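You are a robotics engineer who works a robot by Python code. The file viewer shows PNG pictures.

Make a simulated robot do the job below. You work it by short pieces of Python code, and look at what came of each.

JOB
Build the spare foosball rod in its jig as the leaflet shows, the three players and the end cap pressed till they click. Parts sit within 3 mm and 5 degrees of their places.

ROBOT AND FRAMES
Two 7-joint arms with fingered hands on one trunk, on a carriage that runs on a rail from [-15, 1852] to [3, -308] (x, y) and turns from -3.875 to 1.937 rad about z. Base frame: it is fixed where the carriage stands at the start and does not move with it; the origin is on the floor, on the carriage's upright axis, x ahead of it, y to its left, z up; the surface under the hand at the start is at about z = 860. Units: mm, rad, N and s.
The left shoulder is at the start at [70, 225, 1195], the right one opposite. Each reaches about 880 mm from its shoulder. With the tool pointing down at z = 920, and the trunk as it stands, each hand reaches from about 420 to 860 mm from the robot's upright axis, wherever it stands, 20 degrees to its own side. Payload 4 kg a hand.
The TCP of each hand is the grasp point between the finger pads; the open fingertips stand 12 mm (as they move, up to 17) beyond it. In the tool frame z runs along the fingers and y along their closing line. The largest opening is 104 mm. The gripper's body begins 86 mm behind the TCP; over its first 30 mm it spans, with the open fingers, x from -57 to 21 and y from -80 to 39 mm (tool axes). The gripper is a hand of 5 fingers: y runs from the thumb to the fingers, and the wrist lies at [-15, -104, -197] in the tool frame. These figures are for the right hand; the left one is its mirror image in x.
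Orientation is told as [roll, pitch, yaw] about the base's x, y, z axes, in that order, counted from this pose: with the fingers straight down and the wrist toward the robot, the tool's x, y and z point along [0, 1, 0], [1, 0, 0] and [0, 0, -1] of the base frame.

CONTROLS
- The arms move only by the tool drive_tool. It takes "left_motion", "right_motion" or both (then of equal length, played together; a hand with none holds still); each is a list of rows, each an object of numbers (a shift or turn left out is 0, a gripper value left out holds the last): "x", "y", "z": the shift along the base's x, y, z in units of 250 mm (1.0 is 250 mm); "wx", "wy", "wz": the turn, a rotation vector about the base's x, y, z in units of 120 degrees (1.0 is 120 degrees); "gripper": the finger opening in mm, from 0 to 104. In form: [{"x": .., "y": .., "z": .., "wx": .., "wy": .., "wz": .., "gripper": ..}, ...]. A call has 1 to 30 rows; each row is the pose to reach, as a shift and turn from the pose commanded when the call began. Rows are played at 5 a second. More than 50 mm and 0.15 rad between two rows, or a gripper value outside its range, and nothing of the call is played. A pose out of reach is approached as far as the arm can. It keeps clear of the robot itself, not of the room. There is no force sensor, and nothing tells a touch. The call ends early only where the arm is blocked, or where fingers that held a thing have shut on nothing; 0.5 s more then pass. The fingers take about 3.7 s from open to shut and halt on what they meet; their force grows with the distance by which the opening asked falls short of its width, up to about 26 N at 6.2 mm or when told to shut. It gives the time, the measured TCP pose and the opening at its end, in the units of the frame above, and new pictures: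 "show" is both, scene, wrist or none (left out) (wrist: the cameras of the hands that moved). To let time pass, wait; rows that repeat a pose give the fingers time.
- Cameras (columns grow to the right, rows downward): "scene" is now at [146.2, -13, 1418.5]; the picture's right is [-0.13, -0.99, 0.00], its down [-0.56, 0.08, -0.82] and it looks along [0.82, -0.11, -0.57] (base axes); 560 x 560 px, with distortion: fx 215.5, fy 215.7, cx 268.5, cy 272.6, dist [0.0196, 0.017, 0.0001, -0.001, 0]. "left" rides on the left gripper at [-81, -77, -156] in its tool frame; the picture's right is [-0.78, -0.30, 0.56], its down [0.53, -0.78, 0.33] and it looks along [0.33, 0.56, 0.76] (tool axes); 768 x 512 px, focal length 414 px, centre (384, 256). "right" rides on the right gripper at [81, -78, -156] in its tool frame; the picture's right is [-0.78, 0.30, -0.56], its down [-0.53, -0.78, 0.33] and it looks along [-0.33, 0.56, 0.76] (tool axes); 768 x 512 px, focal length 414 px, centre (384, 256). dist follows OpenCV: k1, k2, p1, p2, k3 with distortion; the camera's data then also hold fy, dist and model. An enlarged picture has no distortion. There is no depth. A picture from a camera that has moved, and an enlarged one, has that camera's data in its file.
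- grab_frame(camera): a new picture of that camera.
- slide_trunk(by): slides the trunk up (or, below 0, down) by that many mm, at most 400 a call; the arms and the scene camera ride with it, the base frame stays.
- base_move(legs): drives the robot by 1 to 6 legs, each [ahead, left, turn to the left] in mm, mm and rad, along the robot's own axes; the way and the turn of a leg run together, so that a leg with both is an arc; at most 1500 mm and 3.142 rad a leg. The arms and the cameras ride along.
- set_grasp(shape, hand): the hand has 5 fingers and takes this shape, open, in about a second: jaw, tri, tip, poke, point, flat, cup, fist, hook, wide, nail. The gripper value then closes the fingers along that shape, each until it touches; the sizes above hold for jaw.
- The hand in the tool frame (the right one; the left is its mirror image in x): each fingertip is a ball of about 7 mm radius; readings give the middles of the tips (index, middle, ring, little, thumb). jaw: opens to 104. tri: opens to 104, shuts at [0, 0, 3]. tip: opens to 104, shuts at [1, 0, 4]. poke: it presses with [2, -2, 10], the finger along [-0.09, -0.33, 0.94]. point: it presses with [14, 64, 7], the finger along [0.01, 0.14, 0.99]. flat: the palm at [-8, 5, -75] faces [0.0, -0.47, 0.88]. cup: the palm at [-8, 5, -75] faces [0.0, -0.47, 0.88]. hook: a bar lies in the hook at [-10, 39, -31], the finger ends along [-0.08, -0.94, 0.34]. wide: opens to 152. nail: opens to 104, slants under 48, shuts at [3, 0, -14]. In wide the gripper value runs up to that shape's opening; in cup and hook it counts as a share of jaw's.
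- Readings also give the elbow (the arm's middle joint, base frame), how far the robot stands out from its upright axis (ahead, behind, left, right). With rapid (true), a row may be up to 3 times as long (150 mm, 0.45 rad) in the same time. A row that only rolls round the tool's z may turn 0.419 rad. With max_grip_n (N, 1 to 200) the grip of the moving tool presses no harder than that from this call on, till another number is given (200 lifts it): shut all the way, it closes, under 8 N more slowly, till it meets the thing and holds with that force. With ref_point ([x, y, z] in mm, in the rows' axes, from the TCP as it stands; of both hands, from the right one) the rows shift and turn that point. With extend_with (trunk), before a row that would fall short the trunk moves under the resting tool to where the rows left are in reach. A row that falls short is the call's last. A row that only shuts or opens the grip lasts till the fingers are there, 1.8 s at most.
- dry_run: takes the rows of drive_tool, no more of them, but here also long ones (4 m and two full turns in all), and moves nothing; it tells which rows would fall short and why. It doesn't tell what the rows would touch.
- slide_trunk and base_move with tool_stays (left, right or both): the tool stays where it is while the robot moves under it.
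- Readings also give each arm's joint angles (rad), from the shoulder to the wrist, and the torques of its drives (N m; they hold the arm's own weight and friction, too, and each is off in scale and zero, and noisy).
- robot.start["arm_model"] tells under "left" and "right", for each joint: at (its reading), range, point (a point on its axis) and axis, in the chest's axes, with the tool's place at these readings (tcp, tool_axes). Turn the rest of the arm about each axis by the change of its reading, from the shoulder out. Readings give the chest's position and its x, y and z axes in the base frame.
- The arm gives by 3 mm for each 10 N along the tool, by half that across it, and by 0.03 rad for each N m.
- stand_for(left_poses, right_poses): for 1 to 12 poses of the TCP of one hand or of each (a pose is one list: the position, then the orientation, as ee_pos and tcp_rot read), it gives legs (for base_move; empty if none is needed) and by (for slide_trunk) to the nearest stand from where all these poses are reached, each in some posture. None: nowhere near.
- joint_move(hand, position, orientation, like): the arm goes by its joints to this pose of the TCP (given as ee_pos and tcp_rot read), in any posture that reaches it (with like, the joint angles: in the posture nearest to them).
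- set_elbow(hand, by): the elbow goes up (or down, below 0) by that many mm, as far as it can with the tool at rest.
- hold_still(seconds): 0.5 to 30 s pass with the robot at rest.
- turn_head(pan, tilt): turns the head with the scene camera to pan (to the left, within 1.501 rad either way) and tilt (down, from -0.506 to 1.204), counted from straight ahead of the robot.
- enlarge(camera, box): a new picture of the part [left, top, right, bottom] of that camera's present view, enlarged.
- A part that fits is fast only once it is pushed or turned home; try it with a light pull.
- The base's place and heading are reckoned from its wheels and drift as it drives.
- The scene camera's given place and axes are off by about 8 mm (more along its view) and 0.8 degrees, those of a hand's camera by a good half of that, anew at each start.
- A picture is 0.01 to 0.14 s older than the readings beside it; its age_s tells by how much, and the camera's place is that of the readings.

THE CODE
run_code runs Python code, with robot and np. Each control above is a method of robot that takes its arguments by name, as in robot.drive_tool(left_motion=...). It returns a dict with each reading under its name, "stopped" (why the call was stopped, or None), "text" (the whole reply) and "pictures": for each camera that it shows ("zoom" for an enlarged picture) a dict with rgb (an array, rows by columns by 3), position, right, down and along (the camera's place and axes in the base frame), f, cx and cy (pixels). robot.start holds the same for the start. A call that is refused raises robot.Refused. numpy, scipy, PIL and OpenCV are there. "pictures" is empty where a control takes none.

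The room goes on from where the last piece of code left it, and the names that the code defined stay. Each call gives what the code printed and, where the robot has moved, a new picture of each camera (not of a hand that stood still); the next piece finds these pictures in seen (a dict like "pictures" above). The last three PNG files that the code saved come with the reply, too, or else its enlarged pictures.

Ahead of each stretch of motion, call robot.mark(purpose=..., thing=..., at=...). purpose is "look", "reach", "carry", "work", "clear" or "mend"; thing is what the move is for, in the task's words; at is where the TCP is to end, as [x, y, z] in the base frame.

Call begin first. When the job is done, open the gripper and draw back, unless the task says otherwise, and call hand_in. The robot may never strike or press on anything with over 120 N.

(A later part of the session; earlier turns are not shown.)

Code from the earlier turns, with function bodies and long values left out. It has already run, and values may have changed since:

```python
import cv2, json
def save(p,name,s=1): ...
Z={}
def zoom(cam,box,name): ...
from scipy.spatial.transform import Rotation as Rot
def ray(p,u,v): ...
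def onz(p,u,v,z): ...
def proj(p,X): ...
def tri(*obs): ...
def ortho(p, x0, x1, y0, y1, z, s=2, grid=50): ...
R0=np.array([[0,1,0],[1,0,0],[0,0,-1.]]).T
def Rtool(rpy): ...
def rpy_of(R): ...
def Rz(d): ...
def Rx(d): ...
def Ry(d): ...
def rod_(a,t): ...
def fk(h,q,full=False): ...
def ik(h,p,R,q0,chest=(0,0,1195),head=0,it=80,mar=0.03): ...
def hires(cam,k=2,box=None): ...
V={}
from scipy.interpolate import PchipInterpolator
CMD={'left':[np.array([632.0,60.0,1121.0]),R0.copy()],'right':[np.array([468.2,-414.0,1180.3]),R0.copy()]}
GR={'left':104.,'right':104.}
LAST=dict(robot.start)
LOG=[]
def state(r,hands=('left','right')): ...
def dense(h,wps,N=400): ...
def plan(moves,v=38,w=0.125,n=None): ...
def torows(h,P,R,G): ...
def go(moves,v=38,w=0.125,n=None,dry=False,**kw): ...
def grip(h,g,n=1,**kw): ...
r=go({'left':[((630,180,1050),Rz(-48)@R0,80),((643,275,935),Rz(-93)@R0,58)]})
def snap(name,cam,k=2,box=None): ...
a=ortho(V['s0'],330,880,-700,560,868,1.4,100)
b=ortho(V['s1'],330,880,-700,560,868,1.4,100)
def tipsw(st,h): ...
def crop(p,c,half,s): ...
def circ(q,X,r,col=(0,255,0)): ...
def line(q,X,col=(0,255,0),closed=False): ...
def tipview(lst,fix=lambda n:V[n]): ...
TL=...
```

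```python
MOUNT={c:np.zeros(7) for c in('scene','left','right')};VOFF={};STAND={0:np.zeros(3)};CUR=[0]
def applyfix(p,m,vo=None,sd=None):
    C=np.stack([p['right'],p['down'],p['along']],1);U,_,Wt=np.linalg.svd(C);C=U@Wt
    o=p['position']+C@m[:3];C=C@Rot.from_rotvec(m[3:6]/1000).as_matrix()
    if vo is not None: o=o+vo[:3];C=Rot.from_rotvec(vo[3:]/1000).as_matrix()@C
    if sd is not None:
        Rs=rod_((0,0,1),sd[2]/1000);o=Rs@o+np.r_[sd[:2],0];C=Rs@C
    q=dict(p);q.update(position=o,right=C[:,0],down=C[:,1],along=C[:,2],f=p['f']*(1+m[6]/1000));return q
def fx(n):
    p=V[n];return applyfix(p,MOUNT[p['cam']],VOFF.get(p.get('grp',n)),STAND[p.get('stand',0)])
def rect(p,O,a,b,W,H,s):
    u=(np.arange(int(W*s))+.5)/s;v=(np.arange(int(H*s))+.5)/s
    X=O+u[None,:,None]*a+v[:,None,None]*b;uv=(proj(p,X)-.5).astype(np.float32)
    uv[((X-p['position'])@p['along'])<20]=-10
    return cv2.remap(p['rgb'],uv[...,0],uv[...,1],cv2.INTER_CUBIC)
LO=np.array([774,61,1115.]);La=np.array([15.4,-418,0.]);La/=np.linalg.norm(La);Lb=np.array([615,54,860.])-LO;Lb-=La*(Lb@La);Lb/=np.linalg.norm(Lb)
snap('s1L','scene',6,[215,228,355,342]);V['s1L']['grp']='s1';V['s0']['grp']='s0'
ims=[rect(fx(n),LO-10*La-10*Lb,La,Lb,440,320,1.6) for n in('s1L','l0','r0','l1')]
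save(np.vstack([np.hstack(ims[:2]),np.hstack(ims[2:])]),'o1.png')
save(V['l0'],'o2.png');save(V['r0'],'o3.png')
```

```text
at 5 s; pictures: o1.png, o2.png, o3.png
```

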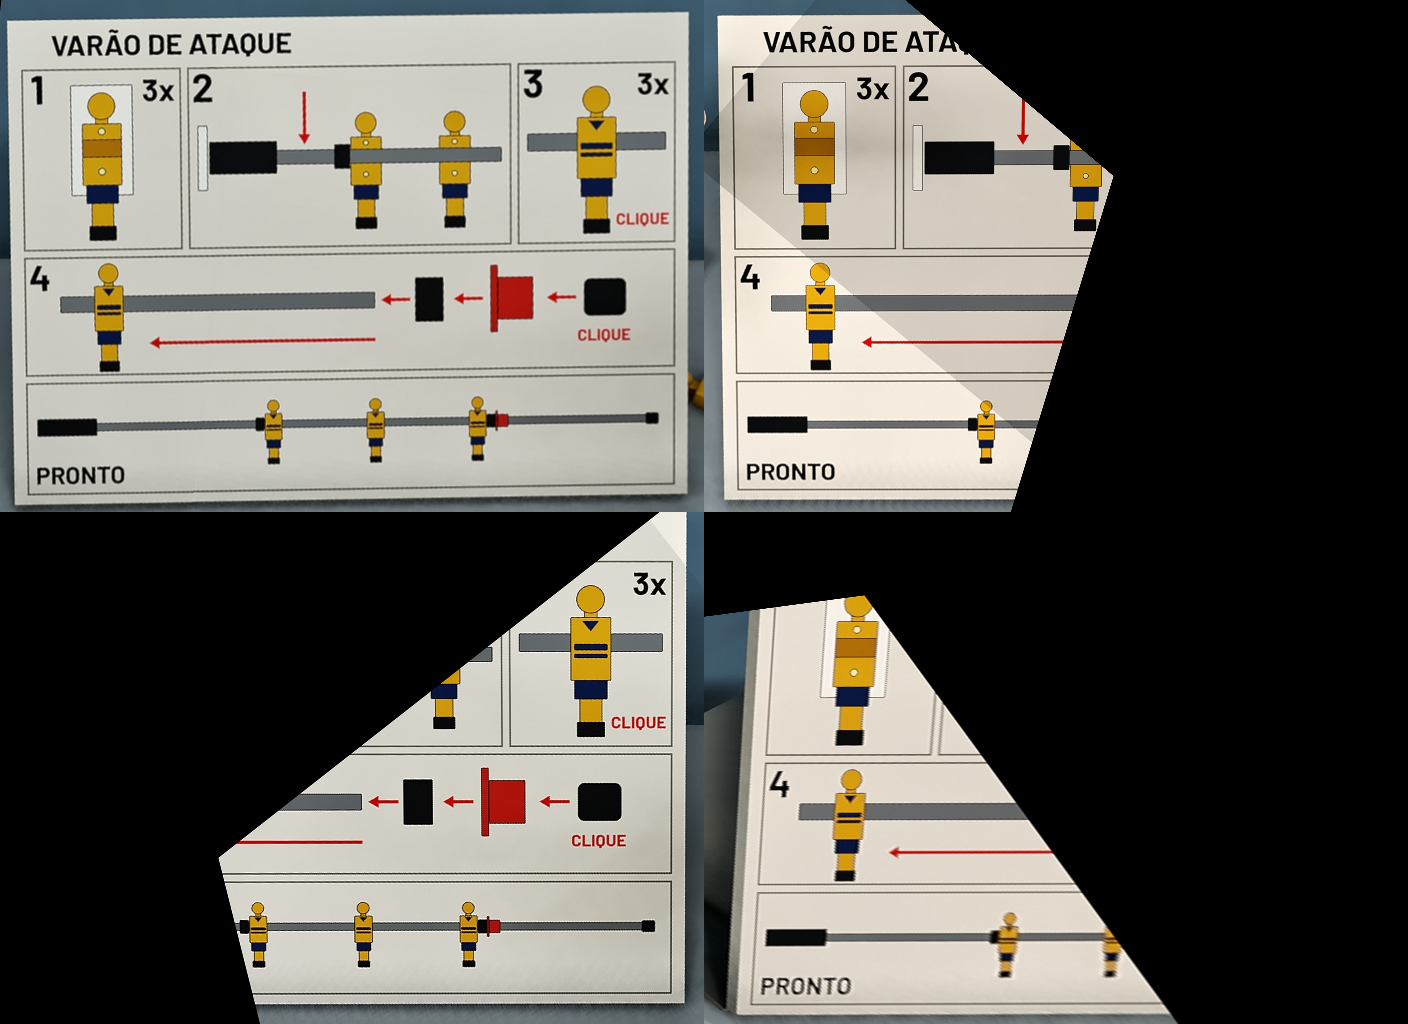

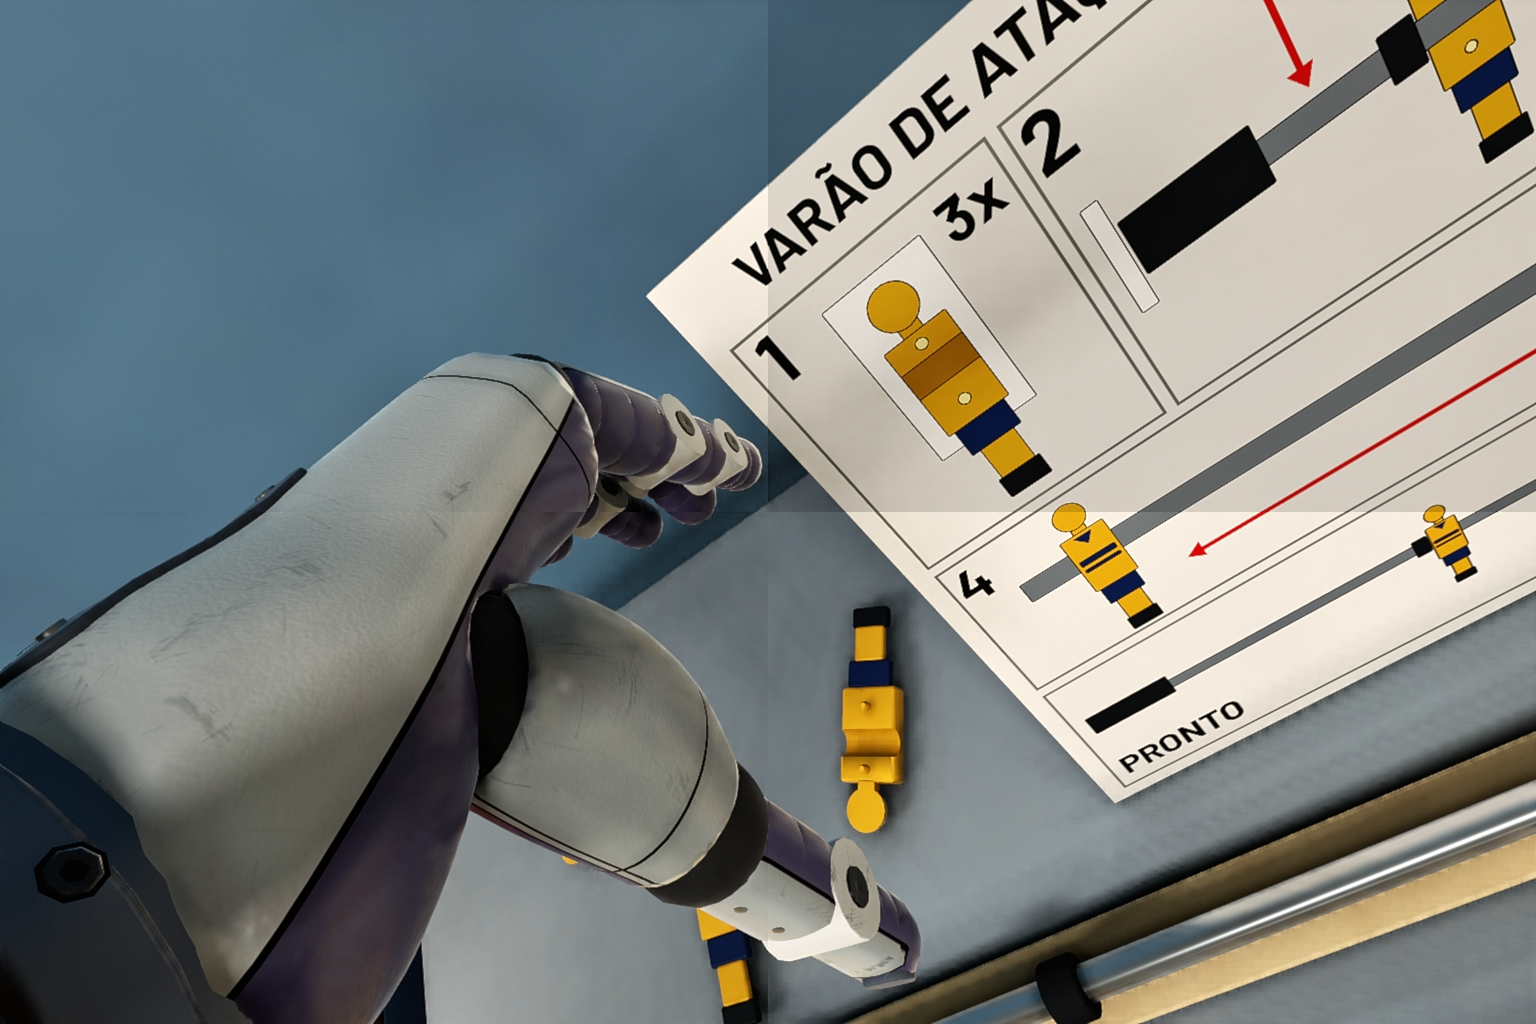

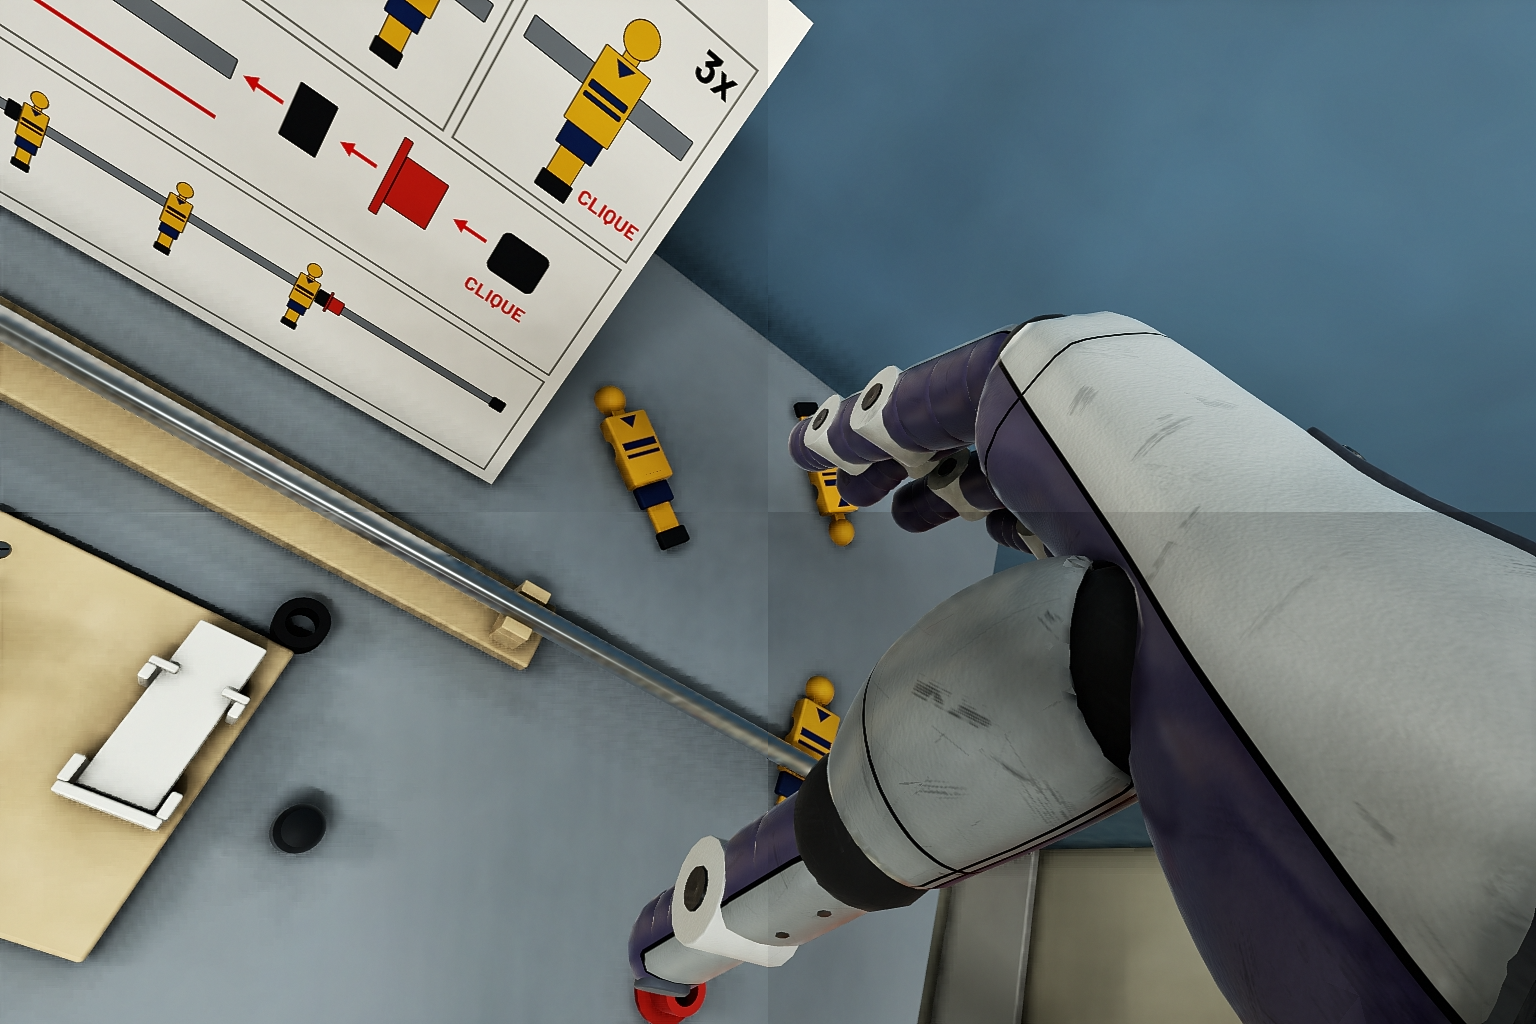

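```python
from scipy.sparse import lil_matrix
OBS={};PTS={};TIPO=[];PLANE={};REF={}
ZG={}   # point -> group with a common height
def gray(im):
    return cv2.cvtColor(im,cv2.COLOR_RGB2GRAY).astype(np.float32)*.5+im[...,2].astype(np.float32)*.5
def inview(p,X,m=3):
    uv=proj(p,X);h,w=p['rgb'].shape[:2];return bool(np.all((X-p['position'])@p['along']>30) and np.all(uv[...,0]>m) and np.all(uv[...,0]<w-m) and np.all(uv[...,1]>m) and np.all(uv[...,1]<h-m))
def matchpt(pn,vn,sr=12,thr=.85,s=3,p=None):
    a,b,hw=PLANE[pn];pr=fx(REF[pn]);p=p or fx(vn);nrm=np.cross(a,b)
    o,d=ray(pr,*OBS[REF[pn],pn][:2]);X=o+d*((PTS[pn]-o)@nrm)/(d@nrm)
    if not inview(p,np.array([X+i*hw*a+j*hw*b for i in(-1,1) for j in(-1,1)])):return None
    T=cv2.GaussianBlur(gray(rect(pr,X-hw*a-hw*b,a,b,2*hw,2*hw,s)),(0,0),1.2);I=cv2.GaussianBlur(gray(rect(p,X-(hw+sr)*(a+b),a,b,2*(hw+sr),2*(hw+sr),s)),(0,0),1.2)
    R=cv2.matchTemplate(I,T,cv2.TM_CCOEFF_NORMED);_,mx,_,(i,j)=cv2.minMaxLoc(R)
    if mx<thr or not(0<i<R.shape[1]-1 and 0<j<R.shape[0]-1):return None
    di=.5*(R[j,i-1]-R[j,i+1])/(R[j,i-1]-2*mx+R[j,i+1]);dj=.5*(R[j-1,i]-R[j+1,i])/(R[j-1,i]-2*mx+R[j+1,i])
    return proj(p,X+((i+di)/s-sr)*a+((j+dj)/s-sr)*b),mx
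def automatch(vn,sr=12,thr=.85):
    c=0;p=fx(vn)
    for pn in PLANE:
        if REF[pn]==vn:continue
        OBS.pop((vn,pn),None);m=matchpt(pn,vn,sr,thr,p=p)
        if m: OBS[vn,pn]=(m[0][0],m[0][1],(.8 if pn[0]=='L' else .5)*p['f']/850);c+=1
    return c
def obs(pn,sig=1.2,zg=None,**vs):
    for vn,uv in vs.items(): OBS[vn,pn]=(uv[0]+.5,uv[1]+.5,sig)
    if pn not in PTS: PTS[pn]=tri(*[(fx(v),*OBS[v,q][:2]) for v,q in OBS if q==pn])[0]
    if zg: ZG[pn]=zg
ps=fx('s1L');im=gray(rect(ps,LO,La,Lb,418,298,2));mask=np.zeros(im.shape,np.uint8);mask[22:-22,22:-22]=1
for i,c in enumerate(cv2.goodFeaturesToTrack(im,60,.02,36,mask=mask,blockSize=11)[:,0]):
    X=LO+c[0]/2*La+c[1]/2*Lb;n='L%d'%i;PTS[n]=X;PLANE[n]=(La,Lb,8);REF[n]='s1L';OBS['s1L',n]=(*proj(ps,X),1.)
print([automatch(v,18) for v in('l0','r0','l1')])
obs('scr2',zg='board',s1=(673,651),l1=(1241,129));obs('scr3',2,zg='board',s1=(1269.5,559),r0=(2,549))
obs('brdc',2,zg='board',s1=(1538,718),r0=(81,963))
obs('cr1n',zg='cr',s1=(528,555),l1=(1244,496));obs('cr1f',zg='cr',s1=(540,525),l1=(1153,560))
obs('cr2n',zg='cr',s1=(1495,422),r0=(516,629));obs('cr2f',zg='cr',s1=(1480,400),r0=(536,591))
obs('headC',s1=(741,424),l0=(866,811),l1=(744,465));obs('n3w',s1=(1463,624),r0=(107,806));obs('ringtop',s1=(1408,497),r0=(300,624));obs('captop',1.5,s1=(1538,589),r0=(299,828))
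def tipobs(n,h,i,c,sc,t,sig=1.2):
    TIPO.append((n,tipsw(V[n]['st'],h)[i],c[0]+(t[0]-151)/sc,c[1]+(t[1]-151)/sc,sig))
tipobs('l0','left',0,(726,469),1.83,(168,143));tipobs('l0','left',4,(862,939.4),1.32,(170,155))
tipobs('l1','left',0,(731.4,541.6),1.74,(170,150));tipobs('l1','left',4,(827,822.9),1.4,(172,154))
tipobs('r0','right',0,(810.1,460.5),1.83,(161,121));tipobs('r0','right',4,(672.5,930.6),1.3,(150,175))
tipobs('s1','left',0,(627.3,383.1),5.17,(138,230));tipobs('s1','left',4,(524.1,388.6),5.17,(133,238))
tipobs('s0','left',4,(754.7,214.7),4.05,(148,205));tipobs('s1','right',0,(1660.9,112.8),3.85,(92,152));tipobs('s1','right',4,(1856.1,235.3),3.12,(102,150))
ZPRI={}
def ba(show=True,iters=8):
    cnt={}
    for v,q in OBS:cnt[q]=cnt.get(q,set())|{V[v].get('grp',v) if V[v]['cam']!='scene' else tuple(np.round(V[v]['position']/30))}
    pn=[q for q in PTS if len(cnt.get(q,()))>=2 or (q in ZG and q in cnt) or (q[0]=='L' and q in cnt)];pi={q:i for i,q in enumerate(pn)}
    vs=sorted({v for v,q in OBS if q in pi}|{t[0] for t in TIPO});gs=sorted({V[v].get('grp',v) for v in vs});sds=[k for k in STAND if k]
    cams=list(MOUNT);zg=sorted({ZG[q] for q in pn if q in ZG})
    o1=21;o2=o1+6*len(gs);o3=o2+3*len(sds);o4=o3+len(zg);o5=o4+3
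    Li=[pi[q] for q in pn if q[0]=='L'];P=np.array([PTS[q] for q in pn])
    pl=np.linalg.lstsq(np.c_[np.ones(len(Li)),P[Li,1]/300,(P[Li,2]-1000)/300],P[Li,0],rcond=None)[0]
    x=np.r_[np.concatenate([MOUNT[c] for c in cams]),np.concatenate([VOFF.get(g,np.zeros(6)) for g in gs]),np.ravel([STAND[k] for k in sds]),[np.mean([PTS[q][2] for q in pn if ZG.get(q)==g]) for g in zg],pl,P.ravel()]
    N=len(x);per={v:([pi[q] for (w,q) in OBS if w==v and q in pi],np.array([OBS[w,q] for (w,q) in OBS if w==v and q in pi]).reshape(-1,3)) for v in vs}
    pri=np.r_[4,4,8,8,8,8,3, np.tile([2.5,2.5,5,5,5,5,3],2),np.tile([.4,.4,.4,.7,.7,.7],len(gs)),np.tile([8,8,15],len(sds))]
    for it in range(iters):
        H=np.zeros((N,N));g=np.zeros(N);res={}
        def add(idx,J,r): H[np.ix_(idx,idx)]+=J.T@J;g[idx]+=J.T@r
        add(np.arange(o3),np.diag(1/pri),x[:o3]/pri);P=x[o5:].reshape(-1,3)
        for v in vs:
            p=V[v];ci=cams.index(p['cam'])*7;gi=o1+6*gs.index(p.get('grp',v));sk=p.get('stand',0)
            idx=list(range(ci,ci+7))+list(range(gi,gi+6))+(list(range(o2+3*sds.index(sk),o2+3*sds.index(sk)+3)) if sk else [])
            mk=lambda z,full=True:applyfix(p,z[:7],z[7:13] if full else None,z[13:] if (sk and full) else None)
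            z=x[idx];q0=mk(z);I,O=per[v];E=np.eye(len(idx))*.01
            if len(I):
                u0=proj(q0,P[I]);r=(u0-O[:,:2])/O[:,2:];e=np.linalg.norm(r,axis=1);w=1/np.sqrt(1+(e/(2.5 if it>1 else 15))**2)/O[:,2]
                Jc=np.stack([(proj(mk(z+d),P[I])-u0)/.01 for d in E],-1);Jp=np.stack([(proj(q0,P[I]+d)-u0)/.01 for d in np.eye(3)*.01],-1)
                for k,i in enumerate(I): add(np.array(idx+[o5+3*i,o5+3*i+1,o5+3*i+2]),np.c_[Jc[k],Jp[k]]*w[k],(u0[k]-O[k,:2])*w[k]);res[v,pn[i]]=u0[k]-O[k,:2]
            for j,t in enumerate(TIPO):
                if t[0]!=v:continue
                f=lambda z:proj(mk(z,False),t[1]);k=((t[1]-p['position'])@p['along'])/p['f'];u0=f(z)
                add(np.array(idx),np.stack([(f(z+d)-u0)/.01 for d in E],-1)*k/t[4],(u0-t[2:4])*k/t[4]);res[v,'tip%d'%j]=(u0-t[2:4])*k
        for i in Li:
            a=x[o4:o5];add(np.r_[o4:o5,o5+3*i:o5+3*i+3],np.array([[-1,-P[i,1]/300,-(P[i,2]-1000)/300,1,-a[1]/300,-a[2]/300]])/.05,np.array([P[i,0]-a[0]-a[1]*P[i,1]/300-a[2]*(P[i,2]-1000)/300])/.05)
        for q in pn:
            if q in ZG: k=o3+zg.index(ZG[q]);add(np.array([k,o5+3*pi[q]+2]),np.array([[-1,1]])/.1,np.array([P[pi[q],2]-x[k]])/.1)
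        H+=np.eye(N)*1e-6;x=x-np.linalg.solve(H,g)
    sd=np.sqrt(np.diag(np.linalg.inv(H)))
    for i,c in enumerate(cams):MOUNT[c]=x[7*i:7*i+7].copy()
    for i,g_ in enumerate(gs):VOFF[g_]=x[o1+6*i:o1+6*i+6].copy()
    for i,k in enumerate(sds):STAND[k]=x[o2+3*i:o2+3*i+3].copy()
    for q in pn:PTS[q]=x[o5+3*pi[q]:o5+3*pi[q]+3].copy()
    a=x[o4:o5];n=np.array([1,-a[1]/300,-a[2]/300]);A=np.cross(n,[0,0,1.]);A/=np.linalg.norm(A);B=np.cross(n,A);B/=np.linalg.norm(B)
    for q in PLANE:
        if q[0]=='L':PLANE[q]=(A,B,8)
    global RES,LEAF,ZV;RES=res;LEAF=a;ZV={g_:x[o3+i] for i,g_ in enumerate(zg)}
    if show:
        for i,c in enumerate(cams):print(c,MOUNT[c].round(1),'sd',sd[7*i:7*i+7].round(1))
        print('z',{g_:(round(x[o3+i],1),round(sd[o3+i],1)) for i,g_ in enumerate(zg)},'leaf',a.round(1),'stands',{k:STAND[k].round(1) for k in sds})
        for v in vs[-40:] if show==True else [v for v in vs if v in show]:
            e={q:r for (w,q),r in res.items() if w==v and q[:3]!='tip'};en=np.array([np.linalg.norm(r) for r in e.values()] or [0])
            print(' ',v,len(e),'med %.2f'%np.median(en),'off',VOFF[V[v].get('grp',v)].round(1),{q:r.round(1).tolist() for q,r in e.items() if np.linalg.norm(r)>2.5})
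ba(False);print([automatch(v,4,.9) for v in('l0','r0','l1','s0','s1')]);ba()
print({k:v.round(1) for k,v in RES.items() if k[1][:3]=='tip'})
print({k:v.round(1) for k,v in PTS.items() if k[0]!='L'})
```

```text
[31, 23, 6]
[30, 22, 19, 60, 60]
scene [-1.4 -2.8 -3.7  5.2  8.1 14.2  1. ] sd [1.8 1.6 1.5 2.8 2.5 1.2 2.5]
left [-2.3 -0.4 -1.3 -0.5 -1.3  3.7 -2. ] sd [0.6 0.6 1.  1.6 1.7 1.7 2.5]
right [-0.9  1.5  8.8 -3.5  0.4  0.5  0.1] sd [0.9 1.1 1.4 3.2 2.6 1.7 2.8]
z {'board': (np.float64(872.8), np.float64(1.0)), 'cr': (np.float64(895.9), np.float64(1.0))} leaf [692.6 -10.4 174.1] stands {}
  l0 31 med 0.09 off [-0.  -0.1  0.1 -0.1  0.   0.2] {}
  l1 23 med 0.18 off [ 0.   0.  -0.   0.  -0.1 -0.2] {}
  r0 29 med 0.13 off [-0.  0.  0. -0.  0. -0.] {}
  s0 60 med 0.07 off [ 0.   0.  -0.1  0.1  0.1  0.1] {}
  s1 71 med 0.14 off [-0.  -0.  -0.  -0.1  0.2  0. ] {}
  s1L 60 med 0.16 off [-0.  -0.  -0.  -0.1  0.2  0. ] {}
{('l0', 'tip0'): array([0.1, 1.6]), ('l0', 'tip1'): array([-0.2, -1.2]), ('l1', 'tip2'): array([-0.1,  0.4]), ('l1', 'tip3'): array([-0.5, -0.8]), ('r0', 'tip4'): array([-0.2,  1.5]), ('r0', 'tip5'): array([ 0., -1.]), ('s0', 'tip8'): array([-1.5, -0.5]), ('s1', 'tip6'): array([-0. , -0.7]), ('s1', 'tip7'): array([ 0.4, -0.5]), ('s1', 'tip9'): array([1.2, 1. ]), ('s1', 'tip10'): array([ 0.1, -0.4])}
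{'scr2': array([473.7, 184.6, 872.8]), 'scr3': array([ 478.3, -210.5,  872.8]), 'brdc': array([ 354.4, -330.7,  872.8]), 'cr1n': array([541.3, 285. , 895.9]), 'cr1f': array([564.7, 286.3, 895.9]), 'cr2n': array([ 548.1, -414. ,  895.9]), 'cr2f': array([ 571.7, -414.2,  895.9]), 'headC': array([657.2, 167.6, 872.8]), 'n3w': array([ 405.3, -305.8,  892. ]), 'ringtop': array([ 504.5, -324.4,  880.1]), 'captop': array([ 425. , -373.8,  880.6])}
at 5 s; pictures: none, as the robot has not moved
```

```python
def partview(p,c,ang,z,s=6,ext=(-85,60,-30,30),grid=10,model=None):
    # picture right = head direction
    a=Rz(ang)[:,0];b=-Rz(ang)[:,1];O=np.array([c[0],c[1],z])+ext[0]*a+ext[2]*b
    im=rect(p,O,a,b,ext[1]-ext[0],ext[3]-ext[2],s).copy();ov=im.copy()
    if grid:
        for u in range(int(np.ceil(ext[0]/grid))*grid,ext[1],grid):
            x=int((u-ext[0])*s);cv2.line(ov,(x,0),(x,im.shape[0]),(0,255,0),1);cv2.putText(im,str(u),(x+1,10),0,.4,(255,255,255),1);cv2.putText(ov,str(u),(x+1,10),0,.4,(255,255,255),1)
        for u in range(int(np.ceil(ext[2]/grid))*grid,ext[3],grid):
            y=int((u-ext[2])*s);cv2.line(ov,(0,y),(im.shape[1],y),(0,255,0),1);cv2.putText(im,str(-u),(0,y-2),0,.4,(255,255,255),1);cv2.putText(ov,str(-u),(0,y-2),0,.4,(255,255,255),1)
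    im=cv2.addWeighted(ov,.3,im,.7,0)
    for L in model or []:
        uv=np.c_[(L[:,0]-ext[0])*s-.5,(-L[:,1]-ext[2])*s-.5];cv2.polylines(im,[np.round(uv*16).astype(np.int32)],False,(255,0,255),1,cv2.LINE_AA,4)
    return im
for k,c,g in(('h1','left','l0'),('h2','right','r0'),('n3b','right','r0')):
    V[k]=dict(Z[k],cam=c,grp=g,st=V[g]['st'])
ims=[partview(fx('h1'),(690,153),155.7,872.8),partview(fx('s1'),(690,153),155.7,872.8),partview(fx('l1'),(712,268),-3.5,872.8),partview(fx('s1'),(712,268),-3.5,872.8)]
save(np.vstack([np.hstack(ims[:2]),np.hstack(ims[2:])]),'o1.png')
```

```text
at 5 s; pictures: o1.png
```

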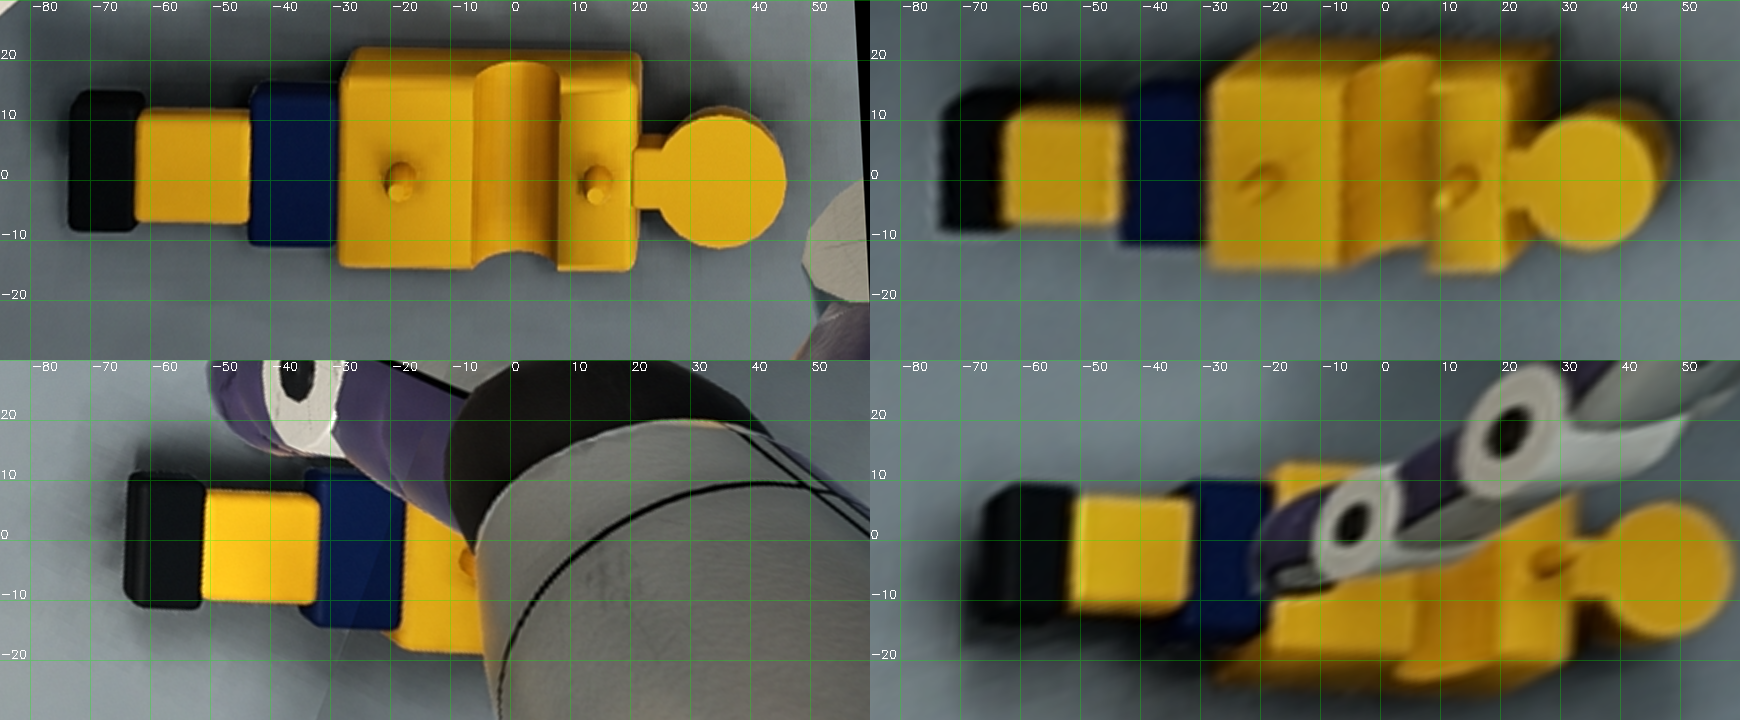

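```python
def G(yaw,lean=0): return Rz(yaw)@R0@Ry(-lean)
def tcp_for(c,R,d=3.5): return np.array(c,float)-d*R[:,2]
def box2(s0,s1,t): return np.array([[s0,-t],[s1,-t],[s1,t],[s0,t],[s0,-t]],float)
tt=np.linspace(0,2*np.pi,40)
HALF=[box2(-29.3,20,15),box2(-44.3,-29.3,12.5),box2(-63.3,-44.3,9),box2(-74.3,-63.3,11),np.c_[34.2+11*np.cos(tt),11*np.sin(tt)]]
q0=LAST['left_joint angles']
for nm,p,yaw,leans in [('B',(713,265,868),-95.6,(-10,-15,-20)),('C',(700,148,868),64.5,(20,25,30)),('A',(755,362,868),81,(15,20,25)),('n1',(422,75,895),-89.3,(-15,-20,20,25)),('n2',(425,-112,895),-89.3,(-15,-20,20,25)),('n3',(428,-303,895),-89.3,(-15,-20,15,20,25))]:
    for l in leans:
        R=G(yaw,l);t=tcp_for(p,R);q,e,m,el,wr=ik('left',t,R,q0);cam=t+R@[-81,-77,-156]
        print(nm,l,q.round(2),round(e,1),round(m,2),'el',el.round(),'wr',wr.round(),'cam',cam.round(),'leaf x at cam',round(LEAF@[1,cam[1]/300,(cam[2]-1000)/300]))
```

```text
B -10 [ 1.33  0.26 -0.64  0.12  1.36 -1.49 -1.99] 0.8 0.09 el [ 396.  300. 1130.] wr [ 702.  371. 1068.] cam [ 614.  352. 1011.] leaf x at cam 687
B -15 [ 1.15  0.4  -0.68  0.55  1.46 -1.44 -1.84] 0.0 0.51 el [ 367.  347. 1081.] wr [ 686.  373. 1066.] cam [ 602.  353. 1001.] leaf x at cam 681
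B -20 [ 1.07  0.47 -0.66  0.72  1.47 -1.38 -1.81] 0.0 0.63 el [ 348.  368. 1060.] wr [ 669.  374. 1062.] cam [590. 354. 990.] leaf x at cam 675
C 20 [ 0.71  0.   -0.44  1.31 -0.34 -1.61  1.56] 0.0 0.4 el [305. 218. 949.] wr [ 580.   89. 1052.] cam [ 686.   69. 1046.] leaf x at cam 717
C 25 [ 0.65  0.01 -0.41  1.38 -0.37 -1.54  1.58] 0.0 0.41 el [291. 219. 935.] wr [ 566.   96. 1044.] cam [ 672.   76. 1047.] leaf x at cam 717
C 30 [ 0.59  0.01 -0.38  1.44 -0.4  -1.47  1.61] 0.0 0.41 el [276. 220. 924.] wr [ 553.  103. 1034.] cam [ 658.   83. 1047.] leaf x at cam 717
A 15 [ 0.96  0.2  -0.29  0.83 -0.27 -1.46  1.56] 0.0 0.55 el [ 355.  286. 1019.] wr [ 673.  269. 1058.] cam [ 779.  280. 1043.] leaf x at cam 708
A 20 [ 0.88  0.19 -0.21  0.94 -0.33 -1.42  1.56] 0.0 0.59 el [341. 284. 998.] wr [ 657.  272. 1052.] cam [ 764.  283. 1046.] leaf x at cam 709
A 25 [ 0.81  0.17 -0.14  1.04 -0.38 -1.36  1.57] 0.0 0.57 el [328. 279. 979.] wr [ 641.  274. 1044.] cam [ 749.  285. 1047.] leaf x at cam 710
n1 -15 [ 0.61  0.73 -0.82  2.21  1.1  -1.25 -0.54] 0.0 0.3 el [232. 442. 988.] wr [ 383.  179. 1093.] cam [ 302.  151. 1028.] leaf x at cam 704
n1 -20 [ 0.55  0.73 -0.79  2.26  1.   -1.23 -0.56] 0.0 0.25 el [220. 442. 980.] wr [ 366.  179. 1089.] cam [ 290.  150. 1017.] leaf x at cam 697
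n1 20 [ 0.87  0.64 -0.97  1.76  1.68 -1.43 -0.52] 0.0 0.58 el [ 293.  415. 1021.] wr [ 503.  180. 1079.] cam [ 399.  152. 1073.] leaf x at cam 729
n1 25 [ 0.89  0.62 -0.99  1.69  1.75 -1.46 -0.52] 0.0 0.54 el [ 299.  409. 1023.] wr [ 519.  181. 1071.] cam [ 415.  152. 1074.] leaf x at cam 730
n2 -15 [ 0.86  0.24 -1.17  1.94  0.82 -1.28 -0.22] 0.0 0.57 el [329. 288. 983.] wr [ 386.   -8. 1093.] cam [ 305.  -36. 1028.] leaf x at cam 710
n2 -20 [ 0.82  0.24 -1.17  1.99  0.71 -1.29 -0.23] 0.0 0.53 el [321. 287. 973.] wr [ 369.   -8. 1089.] cam [ 293.  -37. 1017.] leaf x at cam 704
n2 20 [ 0.98  0.18 -1.12  1.51  1.5  -1.33 -0.32] 0.0 0.58 el [ 355.  269. 1014.] wr [ 506.   -7. 1079.] cam [ 402.  -35. 1073.] leaf x at cam 736
n2 25 [ 0.98  0.16 -1.12  1.44  1.57 -1.36 -0.34] 0.0 0.56 el [ 357.  263. 1015.] wr [ 522.   -6. 1071.] cam [ 418.  -35. 1074.] leaf x at cam 737
n3 -15 [ 1.08 -0.27 -1.39  1.35  0.82 -1.09 -0.09] 0.0 0.13 el [ 356.  116. 1046.] wr [ 389. -199. 1093.] cam [ 308. -227. 1028.] leaf x at cam 717
n3 -20 [ 1.05 -0.27 -1.39  1.4   0.7  -1.11 -0.07] 0.0 0.14 el [ 352.  117. 1037.] wr [ 372. -199. 1089.] cam [ 296. -228. 1017.] leaf x at cam 710
n3 15 [ 1.17 -0.34 -1.33  0.93  1.51 -1.11 -0.37] 0.0 0.07 el [ 362.   95. 1077.] wr [ 493. -198. 1085.] cam [ 390. -226. 1070.] leaf x at cam 741
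n3 20 [ 1.19 -0.36 -1.34  0.83  1.64 -1.13 -0.43] 0.0 0.04 el [ 360.   86. 1083.] wr [ 509. -198. 1079.] cam [ 405. -226. 1073.] leaf x at cam 743
n3 25 [ 1.3  -0.37 -1.57  0.74  2.03 -1.06 -0.51] 3.2 0.03 el [ 369.   83. 1113.] wr [ 523. -195. 1071.] cam [ 421. -226. 1074.] leaf x at cam 743
at 5 s; pictures: none, as the robot has not moved
```

```python
RB=G(-95.6,-15);cB=np.array([712.85,265.2,868.3]);tB=tcp_for(cB,RB)
R3=G(-89.3,-15)
go({'left':[(tB+[-3,0,22],RB,50),(tB,),(tB+[-10,0,80],),(tcp_for((430,-303,960),R3),R3),(tcp_for((428,-303,895),R3),R3)]},dry=True)
robot.mark(purpose='reach',thing='first back half of a player',at=tB.tolist())
r=go({'left':[(tB+[0,0,22],RB,50)]},v=25)
snap('l2','left');print(automatch('l2',5,.88),r['left_fingertips'])
ims=[partview(fx('l2'),(723.8,264.1),-5.6,872.8,model=HALF)]
save(np.vstack(ims),'o1.png');save(V['l2'],'o2.png')
```

```text
32 rows; every row is in reach
left fingertips at the last pose, as now bent (base frame): [[429.0, -339.0, 895.0], [424.0, -299.0, 946.0], [437.0, -296.0, 959.0], [446.0, -295.0, 968.0], [428.0, -266.0, 896.0]]
t 6.4 stopped None chest [-0.6, -0.3, 1194.8]
  left [712.4 264.9 895.5] dp [ 0.5 -0.4  1.8] dr [-0.18 -0.11  0.03] grip 50.7 q [ 1.15  0.41 -0.58  0.61  1.37 -1.5  -1.79]
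0 [[0.2, 30.9, 3.8], [8.7, -3.5, -47.5], [24.0, -7.5, -55.3], [36.2, -8.2, -61.7], [-0.4, -32.9, 2.8]]
at 6 s; pictures: scene, left, o1.png, o2.png
```

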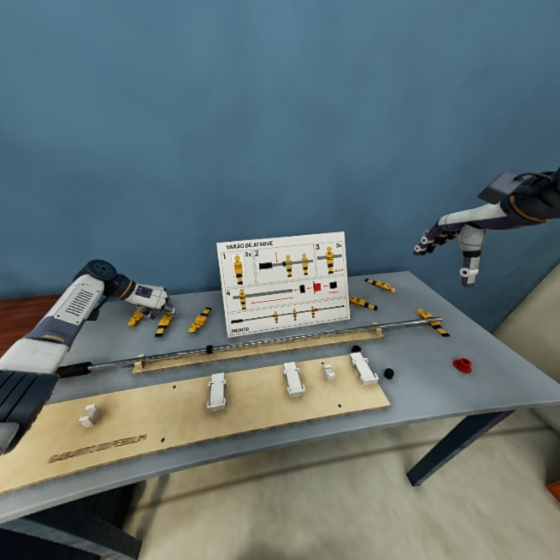

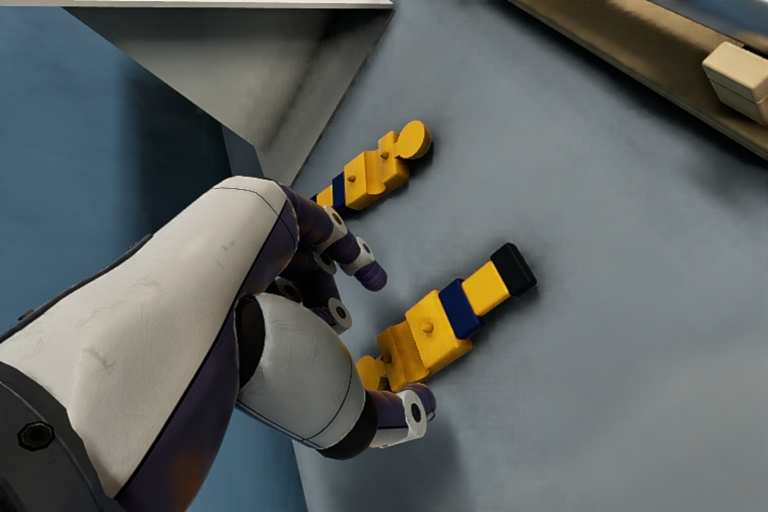

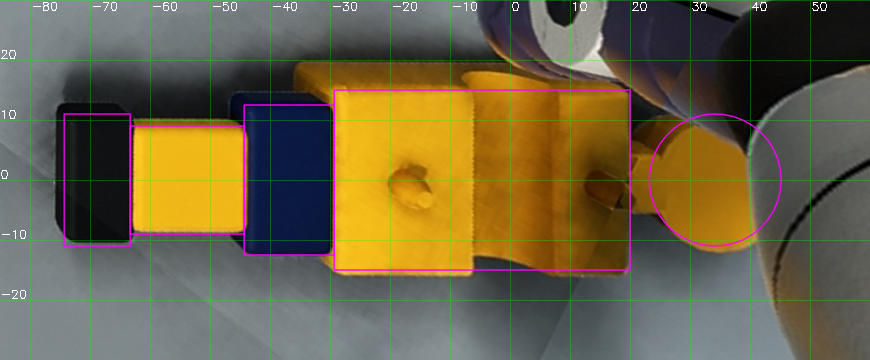

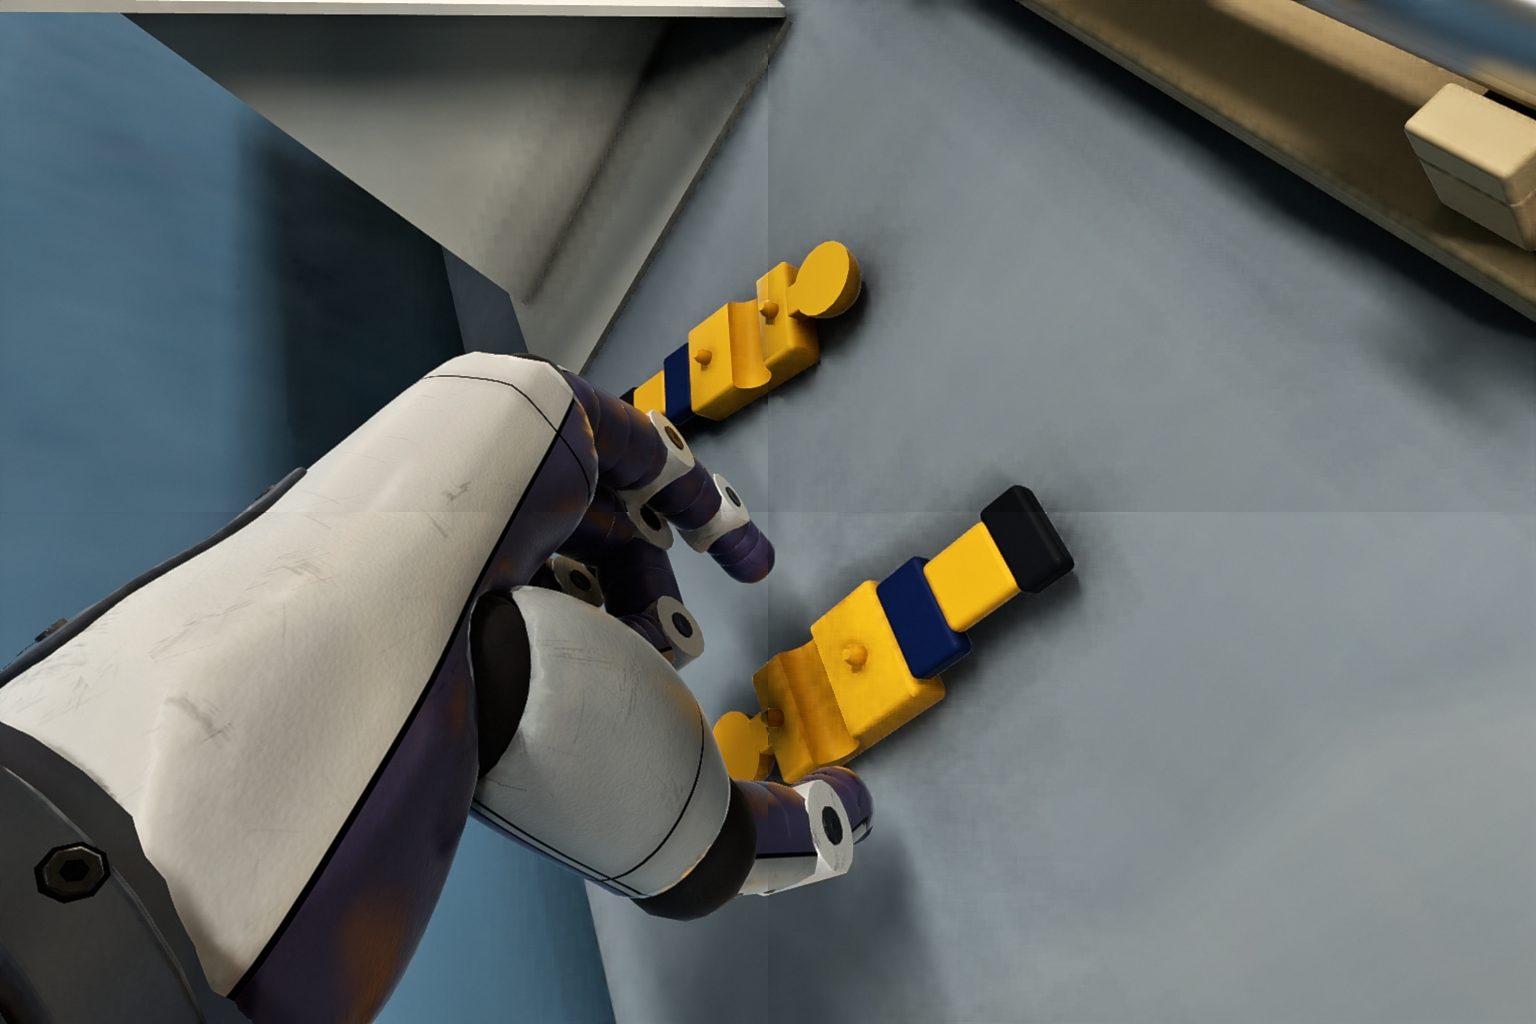

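```python
obs('headC',l2=(823,279));obs('cr1f',2,l2=(1478,131))
obs('pegC1',zg='peg',l2=(700,352),h1=(355,230));obs('pegC2',zg='peg',l2=(767,304),h1=(353,345))
ba()
def camoff():
    for n,p in V.items():
        if p['cam']=='scene' or 'grp' in p:continue
        h=p['cam'];st=p['st'];R=Rtool(st[h+'_tcp_rot']);t=np.array(st[h+'_ee_pos']);C=np.stack([p['right'],p['down'],p['along']],1)
        s='%s read %s %s'%(n,(R.T@(p['position']-t)).round(1),np.degrees(Rot.from_matrix(R.T@C).as_rotvec()).round(2))
        if 'cmd' in p: t,R=p['cmd'][h];s+=' cmd %s %s'%((R.T@(p['position']-t)).round(1),np.degrees(Rot.from_matrix(R.T@C).as_rotvec()).round(2))
        t,R=fk(h,st[h+'_joint angles']);t=t+st['chest position'];s+=' fk %s'%(R.T@(p['position']-t)).round(1)
        print(s)
camoff()
print({k:v.round(1) for k,v in PTS.items() if k[0]!='L'})
# side face of the half: table height
p=fx('l2');a=Rz(-5.6)[:,0];O=np.array([723.8,263.4,885])+15*Rz(-5.6)[:,1]-40*a
im=rect(p,O,a,np.array([0,0,-1.]),70,35,12).copy()
for z in range(855,885,5):cv2.line(im,(0,(885-z)*12),(840,(885-z)*12),(0,255,0),1);cv2.putText(im,str(z),(0,(885-z)*12),0,.5,(255,255,255),1)
save(im,'o1.png')
save(np.vstack([partview(fx('l2'),(723.8,264.1),-5.6,PTS['headC'][2],model=HALF),partview(fx('l1'),(723.8,264.1),-5.6,PTS['headC'][2],model=HALF)]),'o2.png')
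```

```text
scene [-1.5 -2.9 -3.6  4.9  8.3 14.1  0.8] sd [1.8 1.6 1.5 2.8 2.5 1.2 2.5]
left [-2.3 -0.4 -1.6 -0.7 -1.1  3.8 -1.6] sd [0.6 0.6 0.9 1.6 1.6 1.7 2.4]
right [-0.9  1.5  8.8 -3.8  0.4  0.4  0.1] sd [0.9 1.1 1.4 3.2 2.6 1.7 2.8]
z {'board': (np.float64(872.8), np.float64(1.0)), 'cr': (np.float64(896.0), np.float64(0.9)), 'peg': (np.float64(876.7), np.float64(0.9))} leaf [692.4 -10.4 174.1] stands {}
  h1 2 med 0.99 off [ 0.  -0.1  0.  -0.2  0.1  0.3] {}
  l0 31 med 0.08 off [ 0.  -0.1  0.  -0.2  0.1  0.3] {}
  l1 23 med 0.18 off [ 0.  -0.1 -0.1 -0.  -0.1 -0.4] {}
  l2 4 med 1.26 off [ 0.   0.2  0.2 -0.1 -0.1  0.1] {}
  r0 29 med 0.13 off [-0.  0.  0. -0.  0. -0.] {}
  s0 60 med 0.07 off [ 0.   0.  -0.1  0.   0.1  0.1] {}
  s1 71 med 0.15 off [-0.  -0.  -0.1 -0.1  0.2  0. ] {}
  s1L 60 med 0.15 off [-0.  -0.  -0.1 -0.1  0.2  0. ] {}
l0 read [ -83.   -77.3 -156. ] [ -38.67  -38.42 -143.54] fk [ -81.5  -76.4 -155.7]
r0 read [  80.5  -78.6 -154.7] [-38.43  38.28 143.68] fk [  81.3  -77.9 -155.5]
l1 read [ -81.8  -78.3 -154.4] [ -38.72  -38.5  -143.63] cmd [ -81.3  -77.6 -156. ] [ -38.67  -38.35 -143.79] fk [ -80.8  -77.8 -155.5]
l2 read [ -82.2  -78.  -154.5] [ -38.6   -38.56 -143.8 ] cmd [ -81.7  -77.9 -155.8] [ -38.84  -38.71 -143.77] fk [ -80.9  -78.4 -154.9]
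{'scr2': array([473.6, 184.5, 872.8]), 'scr3': array([ 478.2, -210.6,  872.8]), 'brdc': array([ 354.2, -330.8,  872.8]), 'cr1n': array([541.2, 284.9, 896. ]), 'cr1f': array([564.7, 286. , 895.9]), 'cr2n': array([ 548. , -414.1,  895.9]), 'cr2f': array([ 571.5, -414.3,  895.9]), 'headC': array([657.6, 167.6, 872.5]), 'n3w': array([ 405.1, -305.9,  892. ]), 'ringtop': array([ 504.4, -324.5,  880.1]), 'captop': array([ 424.8, -373.9,  880.6]), 'pegC1': array([705.5, 144.7, 876.7]), 'pegC2': array([675.8, 158.6, 876.7])}
at 6 s; pictures: o1.png, o2.png
```

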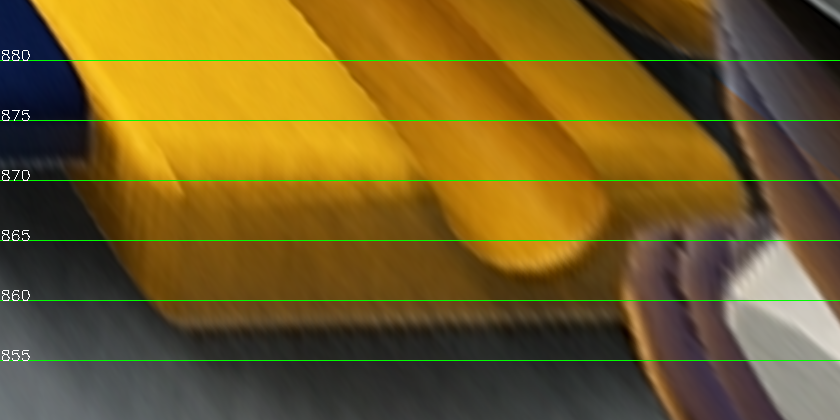

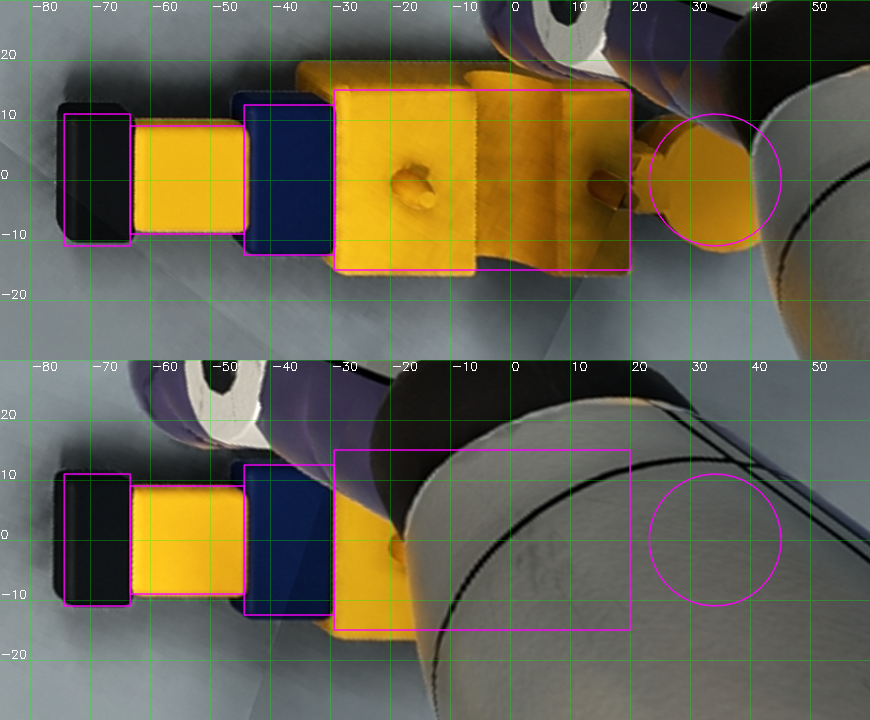

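```python
CT={'left':(np.array([-81.4,-77.6,-156.]),Rot.from_rotvec(np.radians([-38.62,-38.42,-143.68])).as_matrix()),'right':(np.array([81.4,-77.6,-156.]),Rot.from_rotvec(np.radians([-38.62,38.42,143.68])).as_matrix())}
def toolpose(p):
    C=np.stack([p['right'],p['down'],p['along']],1);U,_,Wt=np.linalg.svd(C);C=U@Wt;o,Rc=CT[p['cam']];R=C@Rc.T;return p['position']-R@o,R
src=[('l0',0),('l0',4),('l1',0),('l1',4),('r0',0),('r0',4),('l1',0),('l1',4),('l0',4),('r0',0),('r0',4)]
for j,(n,i) in enumerate(src):
    t,R=toolpose(V[n]);X=t+R@np.array(V[n]['st'][V[n]['cam']+'_fingertips'][i]);TIPO[j]=(TIPO[j][0],X)+TIPO[j][2:]
ba(['l2']);print(PTS['headC'],toolpose(V['r0'])[0],toolpose(V['l0'])[0])
RB=G(-96.0,-15);cB=np.array([713,264.0,867.8]);tB=tcp_for(cB,RB)
r=go({'left':[(tB,RB,44)]},v=12)
r=grip('left',0,max_grip_n=15);print(r['left_fingertips'])
snap('l3','left');print(toolpose(V['l3'])[0],tB)
save(partview(fx('l3'),(723.8,264.1),-5.6,PTS['headC'][2],model=HALF),'o1.png');save(V['l3'],'o2.png')
zoom('scene',[130,280,200,350],'o3')
```

```text
scene [-0.2 -2.3 -3.7  4.   7.3 15.5  0.4] sd [1.8 1.6 1.5 2.8 2.5 1.2 2.5]
left [-1.3 -0.3 -1.3 -0.8 -1.1  5.2 -1.3] sd [0.6 0.6 0.9 1.6 1.6 1.7 2.4]
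right [-1.5  2.9  9.3 -4.4  0.4  1.4  0.3] sd [0.9 1.1 1.4 3.2 2.6 1.7 2.8]
z {'board': (np.float64(871.5), np.float64(1.0)), 'cr': (np.float64(894.7), np.float64(0.9)), 'peg': (np.float64(875.3), np.float64(0.9))} leaf [692.7 -10.2 173.8] stands {}
  l2 4 med 1.25 off [-0.   0.2  0.2 -0.1 -0.1  0. ] {}
[657.313 167.611 871.134] [ 467.095 -414.559 1179.829] [ 632.83    59.414 1121.172]
t 7.7 stopped None chest [-1.0, -0.5, 1194.9]
  left [712.3 264.4 872. ] dp [0.2 0.3 0.8] dr [ 0.16 -0.14 -0.09] grip 44.9 q [ 1.14  0.38 -0.59  0.55  1.36 -1.47 -1.84]
t 9.7 stopped None chest [-0.8, -0.6, 1194.8]
  left [712.4 263.9 872.2] dp [ 0.3 -0.2  1. ] dr [ 0.16 -0.14 -0.09] grip 29.0 q [ 1.14  0.39 -0.58  0.56  1.36 -1.47 -1.84]
[[-1.0, 22.5, 4.1], [8.7, -3.9, -53.6], [24.1, -6.7, -61.8], [36.3, -8.3, -66.9], [-0.3, -19.0, 2.9]]
[713.681 262.1   871.91 ] [712.099 264.095 871.181]
at 10 s; pictures: scene, left, o1.png, o2.png, o3.png
```

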